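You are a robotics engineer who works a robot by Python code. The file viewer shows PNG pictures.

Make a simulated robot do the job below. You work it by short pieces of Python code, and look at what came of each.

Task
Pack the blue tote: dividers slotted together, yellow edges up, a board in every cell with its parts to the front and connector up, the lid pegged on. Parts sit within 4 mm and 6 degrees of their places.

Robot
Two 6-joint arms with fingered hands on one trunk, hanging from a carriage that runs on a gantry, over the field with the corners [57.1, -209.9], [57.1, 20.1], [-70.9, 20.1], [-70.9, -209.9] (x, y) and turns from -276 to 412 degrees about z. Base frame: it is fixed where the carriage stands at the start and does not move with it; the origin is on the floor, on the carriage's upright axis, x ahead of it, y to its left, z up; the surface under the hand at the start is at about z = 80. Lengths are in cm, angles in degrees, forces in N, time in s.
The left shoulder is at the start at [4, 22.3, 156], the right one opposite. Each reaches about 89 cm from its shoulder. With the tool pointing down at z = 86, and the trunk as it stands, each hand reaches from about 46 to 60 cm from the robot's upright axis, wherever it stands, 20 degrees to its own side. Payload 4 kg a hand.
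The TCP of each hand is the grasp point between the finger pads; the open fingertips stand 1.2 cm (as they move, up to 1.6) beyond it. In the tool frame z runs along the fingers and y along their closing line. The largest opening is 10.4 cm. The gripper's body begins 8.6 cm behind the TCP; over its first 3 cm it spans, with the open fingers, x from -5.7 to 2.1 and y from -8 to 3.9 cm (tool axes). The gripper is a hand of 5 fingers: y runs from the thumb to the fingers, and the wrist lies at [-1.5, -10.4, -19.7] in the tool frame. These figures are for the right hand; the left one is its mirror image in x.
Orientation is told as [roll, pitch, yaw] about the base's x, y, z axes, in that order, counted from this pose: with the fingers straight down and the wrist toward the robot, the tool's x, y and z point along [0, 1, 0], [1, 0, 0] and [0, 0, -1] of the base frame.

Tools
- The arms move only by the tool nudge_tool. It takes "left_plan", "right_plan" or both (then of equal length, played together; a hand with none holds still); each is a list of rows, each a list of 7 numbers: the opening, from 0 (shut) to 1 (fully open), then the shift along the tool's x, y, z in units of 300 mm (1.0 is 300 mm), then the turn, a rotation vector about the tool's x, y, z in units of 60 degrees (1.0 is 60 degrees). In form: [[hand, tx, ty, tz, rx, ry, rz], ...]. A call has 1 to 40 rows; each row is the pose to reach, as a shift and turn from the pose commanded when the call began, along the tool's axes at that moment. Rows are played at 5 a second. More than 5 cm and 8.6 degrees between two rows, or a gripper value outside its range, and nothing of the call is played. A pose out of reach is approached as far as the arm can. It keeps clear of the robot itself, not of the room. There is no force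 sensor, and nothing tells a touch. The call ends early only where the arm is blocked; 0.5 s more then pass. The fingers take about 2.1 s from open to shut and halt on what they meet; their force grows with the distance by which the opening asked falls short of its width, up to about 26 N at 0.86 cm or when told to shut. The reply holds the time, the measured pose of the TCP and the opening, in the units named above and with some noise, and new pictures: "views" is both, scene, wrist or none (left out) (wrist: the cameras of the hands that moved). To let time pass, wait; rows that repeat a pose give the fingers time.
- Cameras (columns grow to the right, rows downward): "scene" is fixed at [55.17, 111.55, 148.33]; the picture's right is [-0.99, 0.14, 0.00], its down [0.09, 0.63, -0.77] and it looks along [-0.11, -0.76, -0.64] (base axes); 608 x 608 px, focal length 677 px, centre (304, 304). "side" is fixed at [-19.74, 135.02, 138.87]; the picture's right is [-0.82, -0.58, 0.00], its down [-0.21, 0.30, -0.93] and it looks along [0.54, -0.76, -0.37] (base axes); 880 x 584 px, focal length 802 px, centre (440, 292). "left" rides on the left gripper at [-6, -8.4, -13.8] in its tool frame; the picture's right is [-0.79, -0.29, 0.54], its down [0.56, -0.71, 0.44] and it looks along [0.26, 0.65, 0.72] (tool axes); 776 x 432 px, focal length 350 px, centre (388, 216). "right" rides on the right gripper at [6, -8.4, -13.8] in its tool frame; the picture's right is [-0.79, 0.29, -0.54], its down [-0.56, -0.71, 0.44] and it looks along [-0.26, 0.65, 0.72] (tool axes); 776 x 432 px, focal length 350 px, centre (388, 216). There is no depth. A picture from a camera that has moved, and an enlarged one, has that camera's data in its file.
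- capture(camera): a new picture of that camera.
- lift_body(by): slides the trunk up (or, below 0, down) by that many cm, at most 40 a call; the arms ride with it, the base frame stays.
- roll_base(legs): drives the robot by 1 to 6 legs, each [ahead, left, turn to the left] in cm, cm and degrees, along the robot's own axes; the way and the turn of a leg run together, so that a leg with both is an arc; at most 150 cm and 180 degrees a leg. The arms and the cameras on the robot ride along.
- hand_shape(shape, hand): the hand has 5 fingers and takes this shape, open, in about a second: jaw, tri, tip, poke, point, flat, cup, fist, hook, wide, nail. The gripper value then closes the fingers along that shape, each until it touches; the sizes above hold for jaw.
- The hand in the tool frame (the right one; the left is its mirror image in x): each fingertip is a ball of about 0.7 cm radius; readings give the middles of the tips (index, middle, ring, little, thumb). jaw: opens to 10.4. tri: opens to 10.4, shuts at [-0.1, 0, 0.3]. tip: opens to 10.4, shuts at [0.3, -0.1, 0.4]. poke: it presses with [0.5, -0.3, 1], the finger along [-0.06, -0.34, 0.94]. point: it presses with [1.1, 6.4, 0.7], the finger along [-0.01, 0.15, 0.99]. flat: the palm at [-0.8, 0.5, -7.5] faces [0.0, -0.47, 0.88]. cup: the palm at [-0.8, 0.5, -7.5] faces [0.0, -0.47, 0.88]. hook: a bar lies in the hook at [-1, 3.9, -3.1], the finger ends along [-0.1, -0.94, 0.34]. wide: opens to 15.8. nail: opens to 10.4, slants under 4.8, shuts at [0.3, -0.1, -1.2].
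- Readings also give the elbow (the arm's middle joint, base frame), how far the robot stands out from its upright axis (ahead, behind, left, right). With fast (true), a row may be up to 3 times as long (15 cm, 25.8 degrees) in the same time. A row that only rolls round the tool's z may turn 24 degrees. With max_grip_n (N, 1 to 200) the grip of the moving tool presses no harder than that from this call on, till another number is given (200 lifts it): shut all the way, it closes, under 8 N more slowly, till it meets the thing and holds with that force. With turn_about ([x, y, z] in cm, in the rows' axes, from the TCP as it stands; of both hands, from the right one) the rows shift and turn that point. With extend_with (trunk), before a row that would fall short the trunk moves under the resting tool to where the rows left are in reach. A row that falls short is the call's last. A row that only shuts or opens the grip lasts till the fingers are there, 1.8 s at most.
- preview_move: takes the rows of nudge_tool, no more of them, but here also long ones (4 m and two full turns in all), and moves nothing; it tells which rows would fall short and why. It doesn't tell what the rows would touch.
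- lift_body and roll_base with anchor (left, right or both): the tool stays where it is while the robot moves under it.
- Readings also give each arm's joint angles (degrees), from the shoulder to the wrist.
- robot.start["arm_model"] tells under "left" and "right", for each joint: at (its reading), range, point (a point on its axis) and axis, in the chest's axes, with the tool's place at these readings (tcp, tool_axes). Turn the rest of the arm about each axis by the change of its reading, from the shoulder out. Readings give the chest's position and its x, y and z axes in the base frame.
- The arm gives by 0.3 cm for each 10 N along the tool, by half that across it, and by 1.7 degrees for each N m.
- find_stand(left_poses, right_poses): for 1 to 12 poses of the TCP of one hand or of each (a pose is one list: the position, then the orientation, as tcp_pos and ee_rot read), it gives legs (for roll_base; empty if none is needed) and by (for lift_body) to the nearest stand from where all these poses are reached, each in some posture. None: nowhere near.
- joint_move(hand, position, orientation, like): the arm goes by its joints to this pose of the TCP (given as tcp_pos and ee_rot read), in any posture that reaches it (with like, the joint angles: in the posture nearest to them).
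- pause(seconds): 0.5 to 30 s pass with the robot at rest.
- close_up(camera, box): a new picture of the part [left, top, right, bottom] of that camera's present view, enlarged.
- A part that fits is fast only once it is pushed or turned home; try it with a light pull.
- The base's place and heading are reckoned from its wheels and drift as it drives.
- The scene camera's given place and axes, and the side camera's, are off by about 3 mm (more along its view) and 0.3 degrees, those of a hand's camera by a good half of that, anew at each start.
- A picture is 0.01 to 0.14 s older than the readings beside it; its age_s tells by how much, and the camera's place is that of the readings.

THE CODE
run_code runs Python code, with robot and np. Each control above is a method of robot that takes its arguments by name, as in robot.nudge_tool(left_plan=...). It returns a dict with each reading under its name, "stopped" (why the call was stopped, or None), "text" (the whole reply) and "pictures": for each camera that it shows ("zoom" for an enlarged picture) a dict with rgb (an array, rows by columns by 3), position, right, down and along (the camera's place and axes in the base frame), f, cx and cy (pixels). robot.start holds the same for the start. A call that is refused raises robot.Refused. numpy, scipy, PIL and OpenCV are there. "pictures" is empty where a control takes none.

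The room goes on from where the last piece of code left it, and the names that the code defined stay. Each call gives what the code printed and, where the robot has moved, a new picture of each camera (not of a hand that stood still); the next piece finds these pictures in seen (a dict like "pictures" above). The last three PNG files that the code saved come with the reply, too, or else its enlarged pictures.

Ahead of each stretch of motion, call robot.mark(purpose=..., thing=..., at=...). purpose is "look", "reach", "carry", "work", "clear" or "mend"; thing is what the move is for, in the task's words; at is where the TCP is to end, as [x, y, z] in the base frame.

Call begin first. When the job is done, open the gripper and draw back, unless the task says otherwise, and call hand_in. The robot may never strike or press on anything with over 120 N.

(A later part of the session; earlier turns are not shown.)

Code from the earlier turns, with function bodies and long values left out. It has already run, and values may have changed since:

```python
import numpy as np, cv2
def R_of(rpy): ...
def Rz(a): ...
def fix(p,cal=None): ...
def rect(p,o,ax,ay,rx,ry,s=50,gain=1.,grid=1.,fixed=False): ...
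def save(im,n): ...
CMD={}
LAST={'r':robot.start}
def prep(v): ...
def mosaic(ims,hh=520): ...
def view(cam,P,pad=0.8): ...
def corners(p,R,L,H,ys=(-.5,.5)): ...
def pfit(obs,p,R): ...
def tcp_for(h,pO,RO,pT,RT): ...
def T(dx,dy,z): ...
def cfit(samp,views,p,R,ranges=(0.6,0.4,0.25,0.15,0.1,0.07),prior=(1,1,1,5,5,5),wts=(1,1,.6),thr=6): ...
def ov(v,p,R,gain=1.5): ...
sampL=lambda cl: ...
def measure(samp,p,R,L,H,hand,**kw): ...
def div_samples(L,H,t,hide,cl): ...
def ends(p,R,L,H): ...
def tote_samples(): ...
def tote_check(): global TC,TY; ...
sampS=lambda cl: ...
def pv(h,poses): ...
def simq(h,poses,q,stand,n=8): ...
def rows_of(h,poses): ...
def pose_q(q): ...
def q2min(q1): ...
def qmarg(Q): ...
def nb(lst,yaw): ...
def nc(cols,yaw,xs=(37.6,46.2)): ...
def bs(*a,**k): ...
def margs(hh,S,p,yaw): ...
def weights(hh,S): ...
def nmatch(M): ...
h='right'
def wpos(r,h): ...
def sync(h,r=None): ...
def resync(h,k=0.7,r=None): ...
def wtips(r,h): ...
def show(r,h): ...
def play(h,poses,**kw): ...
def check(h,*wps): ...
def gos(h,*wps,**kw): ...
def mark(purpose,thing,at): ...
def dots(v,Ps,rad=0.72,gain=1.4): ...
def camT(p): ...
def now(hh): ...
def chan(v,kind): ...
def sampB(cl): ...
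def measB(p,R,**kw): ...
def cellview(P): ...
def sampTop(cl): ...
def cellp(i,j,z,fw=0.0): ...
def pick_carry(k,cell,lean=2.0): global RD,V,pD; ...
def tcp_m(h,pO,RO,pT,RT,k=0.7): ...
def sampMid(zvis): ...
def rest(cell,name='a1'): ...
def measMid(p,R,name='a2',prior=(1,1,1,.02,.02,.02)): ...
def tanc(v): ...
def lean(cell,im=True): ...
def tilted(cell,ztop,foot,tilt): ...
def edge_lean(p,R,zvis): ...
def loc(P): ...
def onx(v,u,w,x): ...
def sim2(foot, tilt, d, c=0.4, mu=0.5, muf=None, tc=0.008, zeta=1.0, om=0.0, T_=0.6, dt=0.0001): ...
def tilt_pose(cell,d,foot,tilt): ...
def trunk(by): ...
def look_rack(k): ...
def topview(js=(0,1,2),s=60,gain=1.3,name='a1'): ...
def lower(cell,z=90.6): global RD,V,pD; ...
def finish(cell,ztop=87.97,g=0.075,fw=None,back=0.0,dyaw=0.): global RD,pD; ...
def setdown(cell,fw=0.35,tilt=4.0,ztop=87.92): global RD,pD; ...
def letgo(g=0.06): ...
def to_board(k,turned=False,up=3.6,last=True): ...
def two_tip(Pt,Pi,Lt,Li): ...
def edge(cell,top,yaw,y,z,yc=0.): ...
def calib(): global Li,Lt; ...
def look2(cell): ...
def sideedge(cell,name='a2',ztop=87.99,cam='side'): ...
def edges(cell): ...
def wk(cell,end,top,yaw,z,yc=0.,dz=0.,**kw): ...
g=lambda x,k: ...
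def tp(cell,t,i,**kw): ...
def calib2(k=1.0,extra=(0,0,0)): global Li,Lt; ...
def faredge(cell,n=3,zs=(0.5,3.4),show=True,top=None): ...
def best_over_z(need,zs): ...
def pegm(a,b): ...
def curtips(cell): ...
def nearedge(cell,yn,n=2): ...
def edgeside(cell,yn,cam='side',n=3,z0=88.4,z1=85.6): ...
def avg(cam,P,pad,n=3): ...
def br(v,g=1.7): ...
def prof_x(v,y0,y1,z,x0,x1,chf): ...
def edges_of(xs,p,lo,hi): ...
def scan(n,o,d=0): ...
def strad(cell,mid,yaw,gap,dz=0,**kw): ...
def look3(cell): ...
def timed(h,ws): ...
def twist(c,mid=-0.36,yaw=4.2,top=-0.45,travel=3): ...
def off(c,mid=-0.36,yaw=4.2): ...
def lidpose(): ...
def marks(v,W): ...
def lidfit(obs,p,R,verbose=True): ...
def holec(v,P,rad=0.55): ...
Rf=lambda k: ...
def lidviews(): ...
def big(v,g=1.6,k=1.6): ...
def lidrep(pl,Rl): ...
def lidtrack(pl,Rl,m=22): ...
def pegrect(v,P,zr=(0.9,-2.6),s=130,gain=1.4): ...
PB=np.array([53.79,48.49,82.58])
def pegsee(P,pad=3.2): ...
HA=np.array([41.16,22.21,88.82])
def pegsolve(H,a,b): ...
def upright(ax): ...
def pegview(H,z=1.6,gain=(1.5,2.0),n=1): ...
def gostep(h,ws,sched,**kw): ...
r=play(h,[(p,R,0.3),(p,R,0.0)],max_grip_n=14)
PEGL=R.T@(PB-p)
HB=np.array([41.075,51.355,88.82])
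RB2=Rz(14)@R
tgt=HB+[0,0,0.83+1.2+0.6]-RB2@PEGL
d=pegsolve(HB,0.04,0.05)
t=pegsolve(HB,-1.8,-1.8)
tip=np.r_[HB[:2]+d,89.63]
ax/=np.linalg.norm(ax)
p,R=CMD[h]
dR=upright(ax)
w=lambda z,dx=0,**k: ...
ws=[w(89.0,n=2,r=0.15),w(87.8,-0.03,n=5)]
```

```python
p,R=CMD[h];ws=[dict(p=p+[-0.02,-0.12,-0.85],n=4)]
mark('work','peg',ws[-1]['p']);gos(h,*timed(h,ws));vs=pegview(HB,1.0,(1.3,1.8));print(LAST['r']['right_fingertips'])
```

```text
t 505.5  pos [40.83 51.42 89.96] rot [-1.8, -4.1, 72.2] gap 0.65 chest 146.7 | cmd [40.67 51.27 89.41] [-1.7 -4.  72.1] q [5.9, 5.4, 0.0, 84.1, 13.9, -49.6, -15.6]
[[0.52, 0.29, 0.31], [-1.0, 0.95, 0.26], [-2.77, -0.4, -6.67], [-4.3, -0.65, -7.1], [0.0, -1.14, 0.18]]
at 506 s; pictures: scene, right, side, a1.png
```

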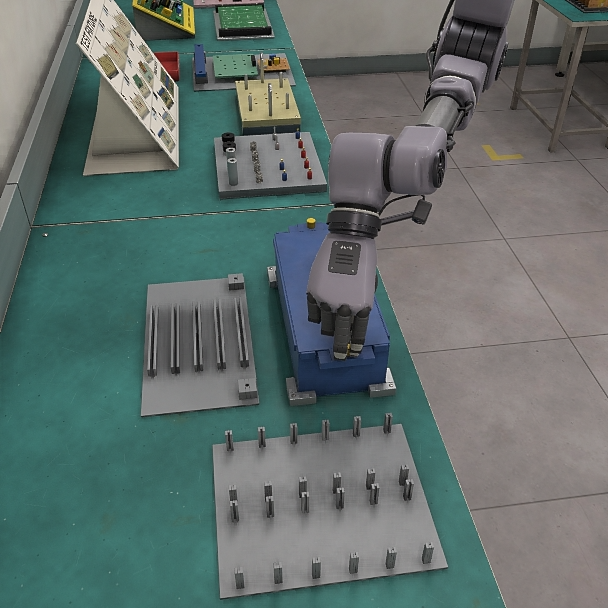

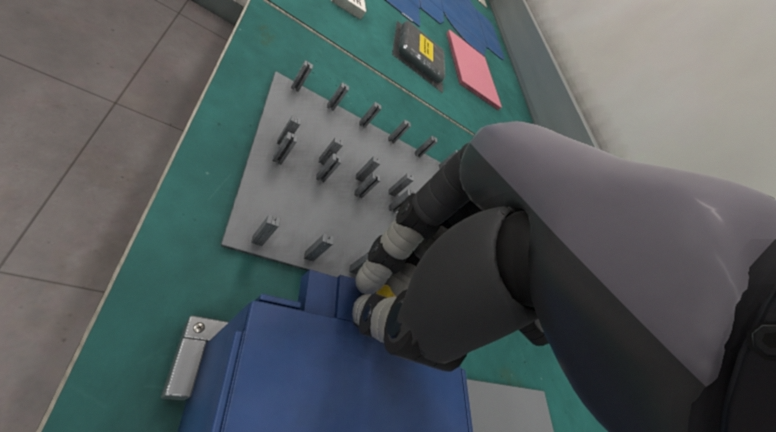

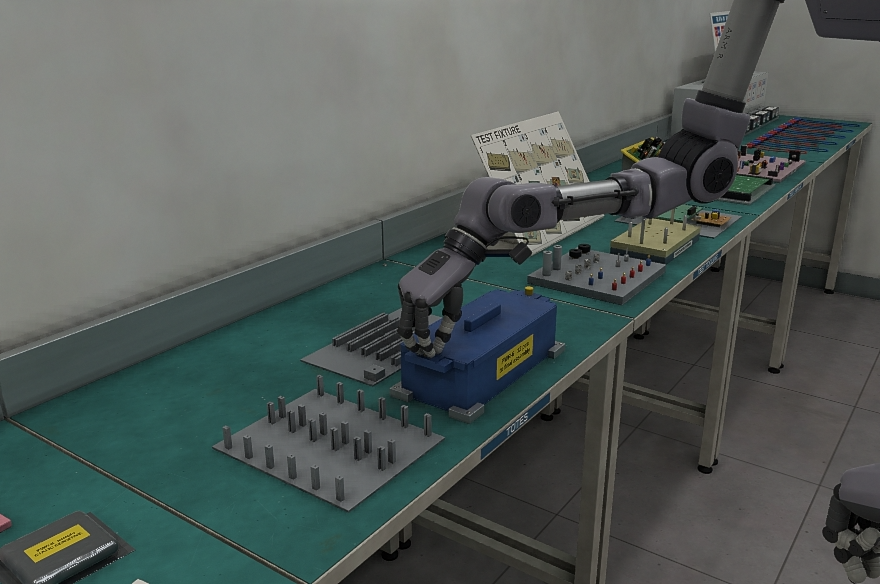

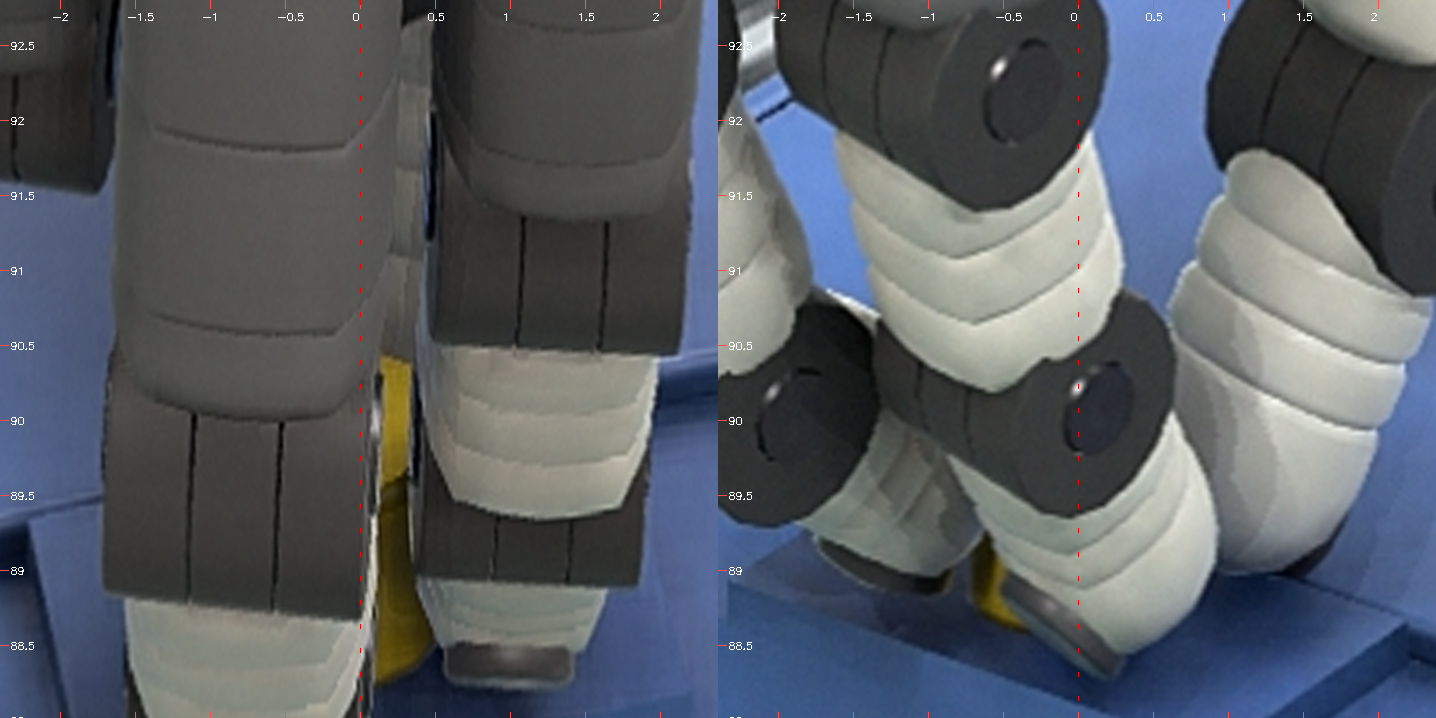

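```python
_=tote_check()
v=avg('side',[HB],1.0,2);save(br(v,2.2),'a1')
f=fix(v);d=HB-f['position'];d[2]=0;d/=np.linalg.norm(d);ax=np.array([d[1],-d[0],0])
im=rect(v,[HB[0],HB[1],0],ax,[0,0,1],(-1.5,1.5),(89.8,88.0),s=260,gain=3,grid=0.5)
th=np.linspace(0,2*np.pi,60);ring=HB+0.66*np.c_[np.cos(th),np.sin(th),0*th]
for P in ring:
    o=f['position'];q=o+(P-o)*((HB-o)@d)/((P-o)@d);cv2.circle(im,(int(((q-HB)@ax+1.5)*260),int((89.8-q[2])*260)),1,(255,0,0),-1)
save(im,'a2')
```

```text
tote shift [-0.04  0.06  0.13] n 4 rms px 0.25
at 506 s; pictures: a1.png, a2.png
```

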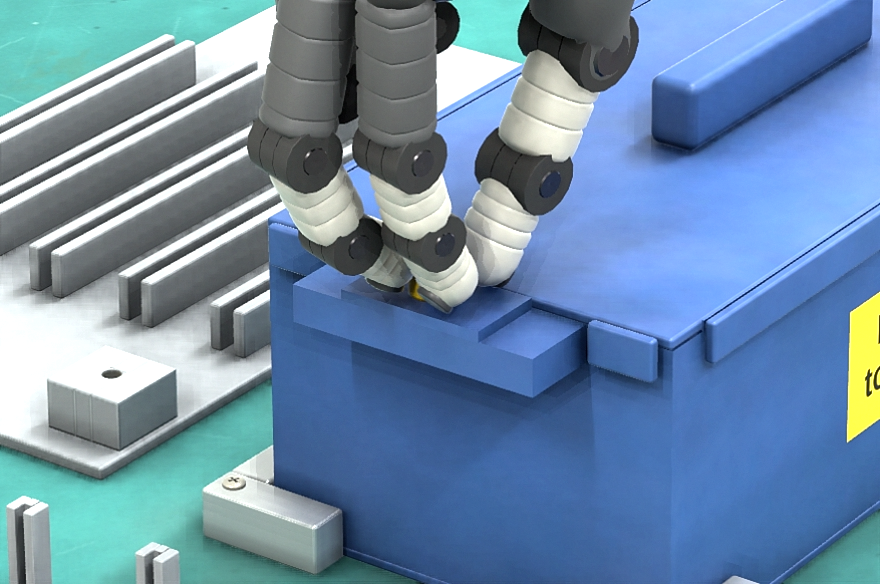

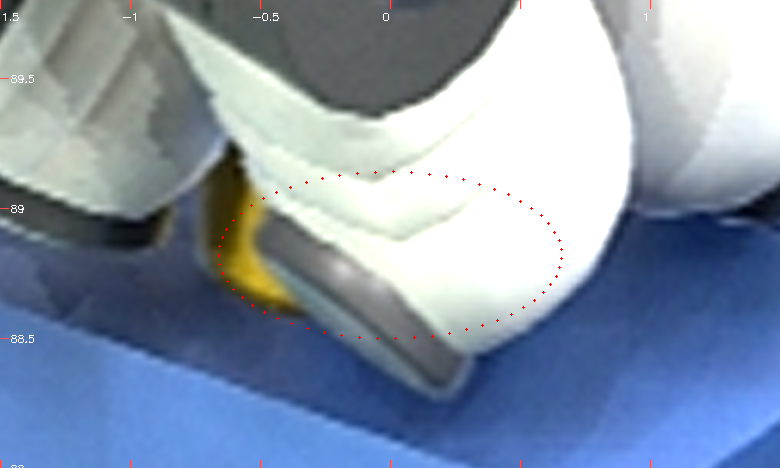

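```python
p,R=CMD[h]
mark('work','peg',p+[0,-0.02,-0.17])
play(h,[(p+[0,-0.02,-0.1],R,0.),(p+[0,-0.02,-0.18],R,0.)])
end=np.array([29.,50.,101.]);mark('clear','peg',end)
q=p+[0.03,0.1,0.62]
play(h,[(p+[0.01,0.03,0.15],R,0.),(p+[0.02,0.07,0.45],R,0.),(q,R,0.),(q,R,0.3)],max_grip_n=200)
ws=[dict(p=q+[0,0,3.0],v=1.3,r=1.2),dict(p=end,R=R_of([0,0,66]),v=3.0)]
gostep(h,ws,{4:1.0})
vA_=pegview(HA,0.8,(1.4,1.8),2);IA=cv2.imread('a1.png') if False else None
def pv2(H):
    vs=[avg(c,[H+[0,0,0.6]],1.0,2) for c in('scene','side')];I=[]
    for v,g in zip(vs,(1.3,1.8)):
        f=fix(v);d=H-f['position'];d[2]=0;d/=np.linalg.norm(d);ax=np.array([d[1],-d[0],0])
        im=rect(v,[H[0],H[1],0],ax,[0,0,1],(-1.2,1.2),(91.0,87.8),s=150,gain=g,grid=0.5)[:478,:358].copy()
        for z,rr in((0,0.66),(1.2,0.56)):
            for P in H+[0,0,z]+rr*np.c_[np.cos(th),np.sin(th),0*th][::2]:
                o=f['position'];q=o+(P-o)*((H-o)@d)/((P-o)@d);cv2.circle(im,(int(((q-H)@ax+1.2)*150),int((91-q[2])*150)),1,(255,0,0),-1)
        I.append(im)
    return I
save(np.hstack(pv2(np.array([41.14,22.2,88.82]))+pv2(HB)),'a1')
save(br(avg('scene',[T(-7,-16,90),T(7,16,80),T(7,-16,90),T(-7,16,80)],2,2),1.3),'a2');save(br(avg('side',[T(-7,-16,90),T(7,16,80),T(7,-16,90),T(-7,16,80)],2,2),1.8),'a3')
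```

```text
t 506.2  pos [40.88 51.44 89.94] rot [-1.7, -4.1, 72.0] gap 0.66 chest 146.71 | cmd [40.67 51.25 89.23] [-1.7 -4.  72.1] q [6.1, 5.4, 0.0, 83.9, 13.8, -49.7, -15.6]
t 508.5  pos [40.8  51.55 90.1 ] rot [-1.7, -3.9, 72.3] gap 3.81 chest 146.69 | cmd [40.7  51.37 90.03] [-1.7 -4.  72.1] q [6.1, 5.4, 0.0, 84.1, 13.7, -50.1, -15.5]
Traceback (most recent call last):
  File "code227", line 8, in <module>
    gostep(h,ws,{4:1.0})
    ~~~~~~^^^^^^^^^^^^^^
  File "code221", line 2, in gostep
    check(h,*ws);ps=plan(h,ws);g=GRIP[h];out=[]
    ~~~~~^^^^^^^
  File "code64", line 25, in check
    if 'every row' not in t: raise RuntimeError(t)
                             ^^^^^^^^^^^^^^^^^^^^^
RuntimeError: right hand would fall short: row 8, 9 (row 8: the arm would meet the robot's body; short by 0.9 cm and 0.0 degrees; the last pose is in reach with the trunk moved by 10.0 cm; with extend_with the robot looks for a place from which the rows are in reach)
at 509 s; pictures: scene, right, side
```

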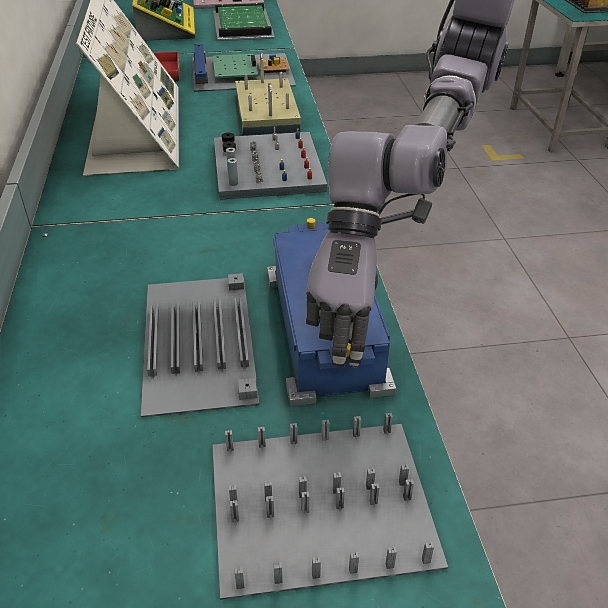

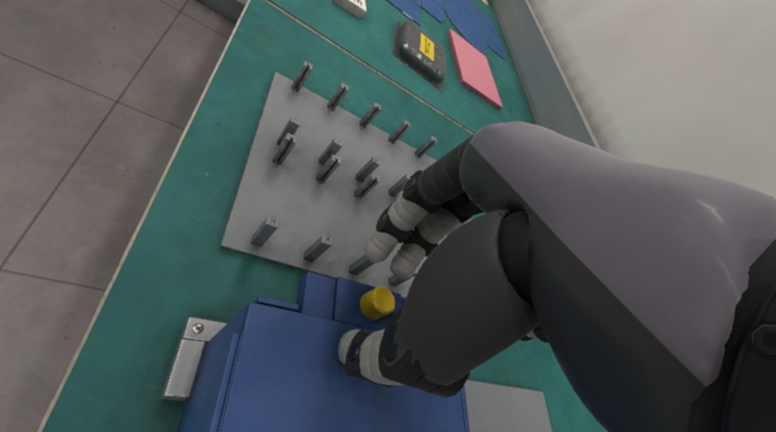

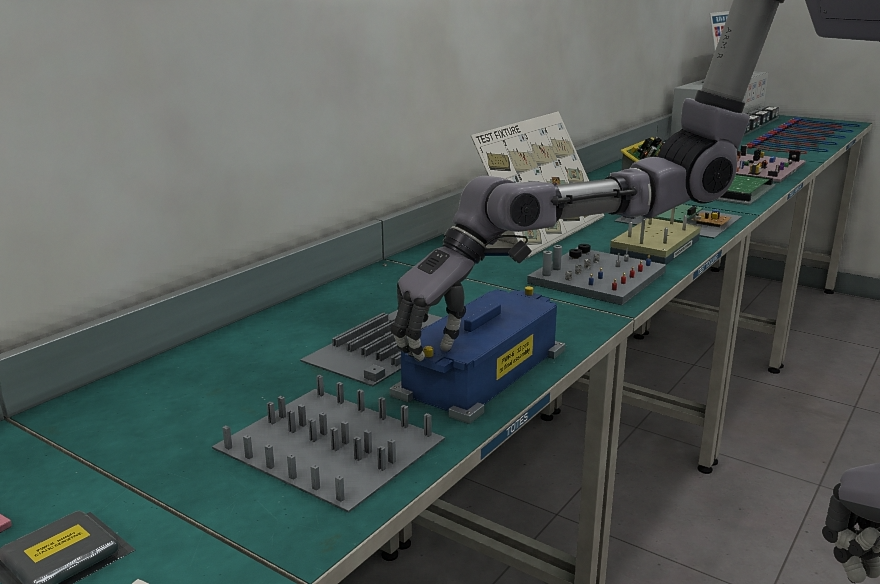

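```python
p,R=CMD[h]
for end,yw in (([38,47,103],72),([41,47,103],72),([46,47,103],72),([50,47,101],72)):
    ws=[dict(p=p+[0,0,3.0],v=1.3,r=1.2),dict(p=end,R=R_of([0,-2,yw]),v=3.0)]
    try: check(h,*ws);break
    except RuntimeError as e: print(end,str(e)[:120])
mark('clear','peg',end);gostep(h,ws,{4:1.0})
def pv2(H):
    vs=[avg(c,[H+[0,0,0.6]],1.0,2) for c in('scene','side')];I=[]
    for v,g in zip(vs,(1.3,1.8)):
        f=fix(v);d=H-f['position'];d[2]=0;d/=np.linalg.norm(d);ax=np.array([d[1],-d[0],0])
        im=rect(v,[H[0],H[1],0],ax,[0,0,1],(-1.2,1.2),(91.0,87.8),s=150,gain=g,grid=0.5)[:478,:358].copy()
        for z,rr in((0,0.66),(1.2,0.56)):
            for P in H+[0,0,z]+rr*np.c_[np.cos(th),np.sin(th),0*th][::2]:
                o=f['position'];q=o+(P-o)*((H-o)@d)/((P-o)@d);cv2.circle(im,(int(((q-H)@ax+1.2)*150),int((91-q[2])*150)),1,(255,0,0),-1)
        I.append(im)
    return I
save(np.hstack(pv2(np.array([41.14,22.2,88.82]))+pv2(HB)),'a1')
BOX=[T(-7,-16,90),T(7,16,80),T(7,-16,90),T(-7,16,80)]
save(br(avg('scene',BOX,2,2),1.3),'a2');save(br(avg('side',BOX,2,2),1.8),'a3')
```

```text
t 511.0  pos [ 37.9   47.15 102.97] rot [-0.2, -2.2, 71.9] gap 9.57 chest 146.69 | cmd [ 38.  47. 103.] [-0. -2. 72.] q [-0.1, 9.1, 0.0, 114.8, 14.4, -75.4, -6.6]
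at 511 s; pictures: scene, right, side, a1.png, a2.png, a3.png
```

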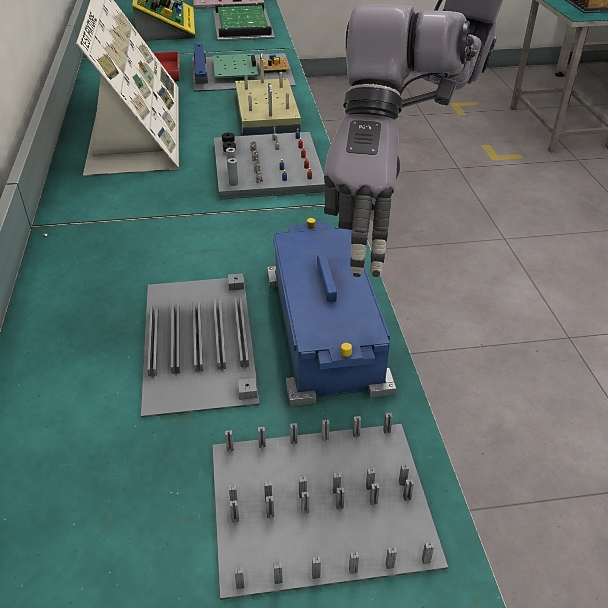

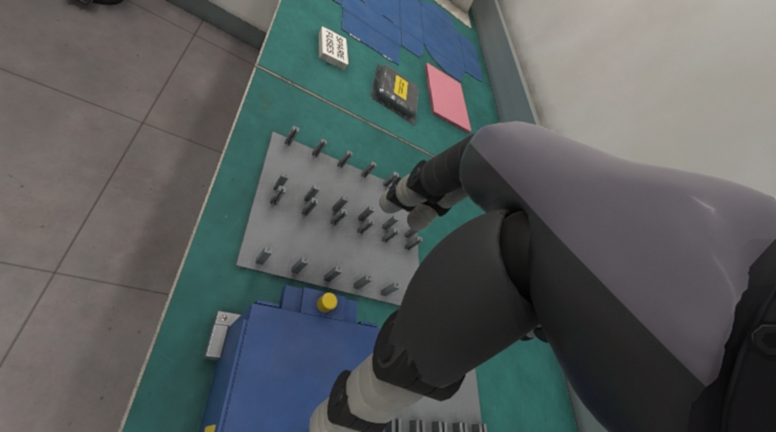

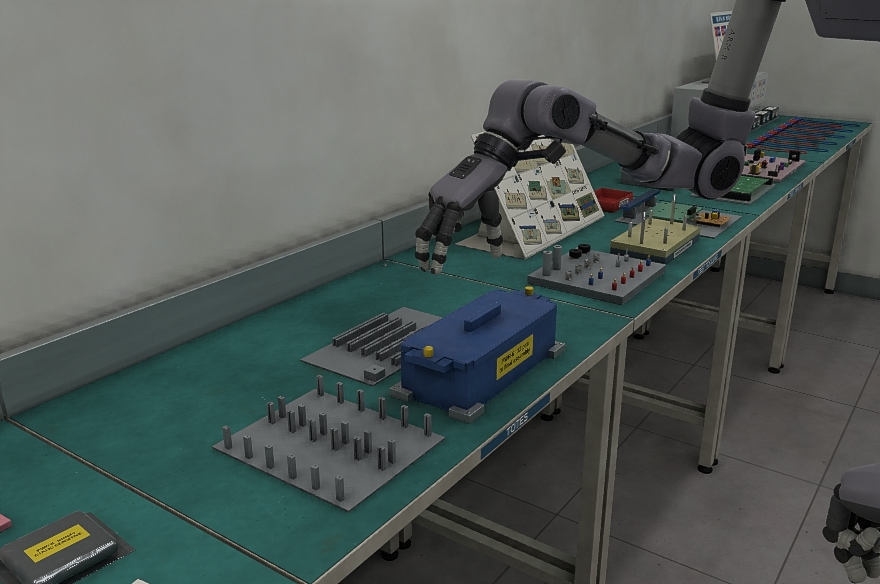

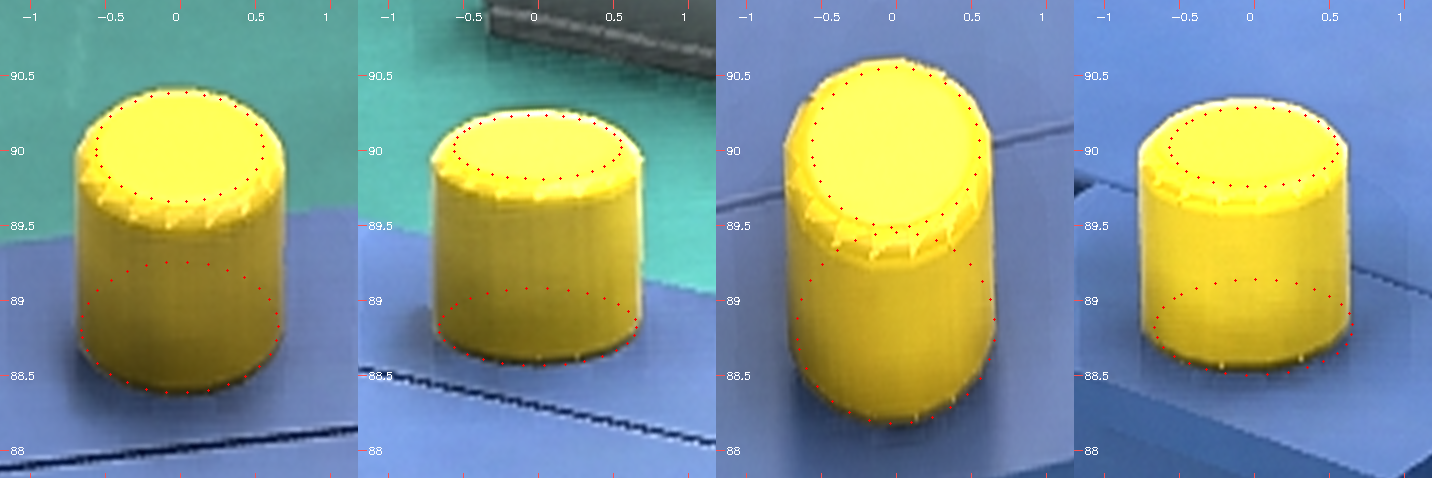

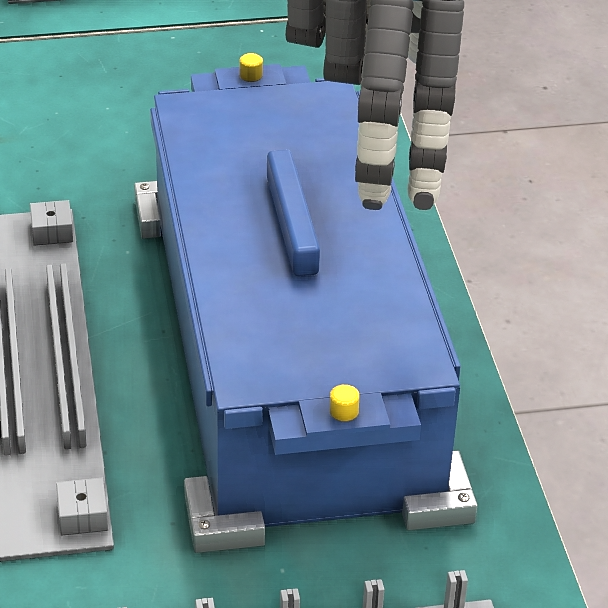

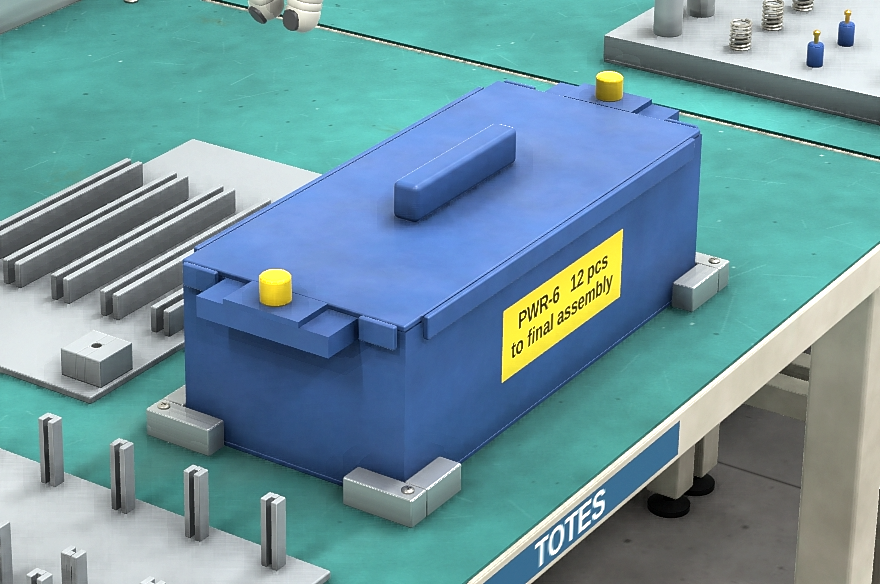

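Request:
hand_in()

```text
Handed in.
```

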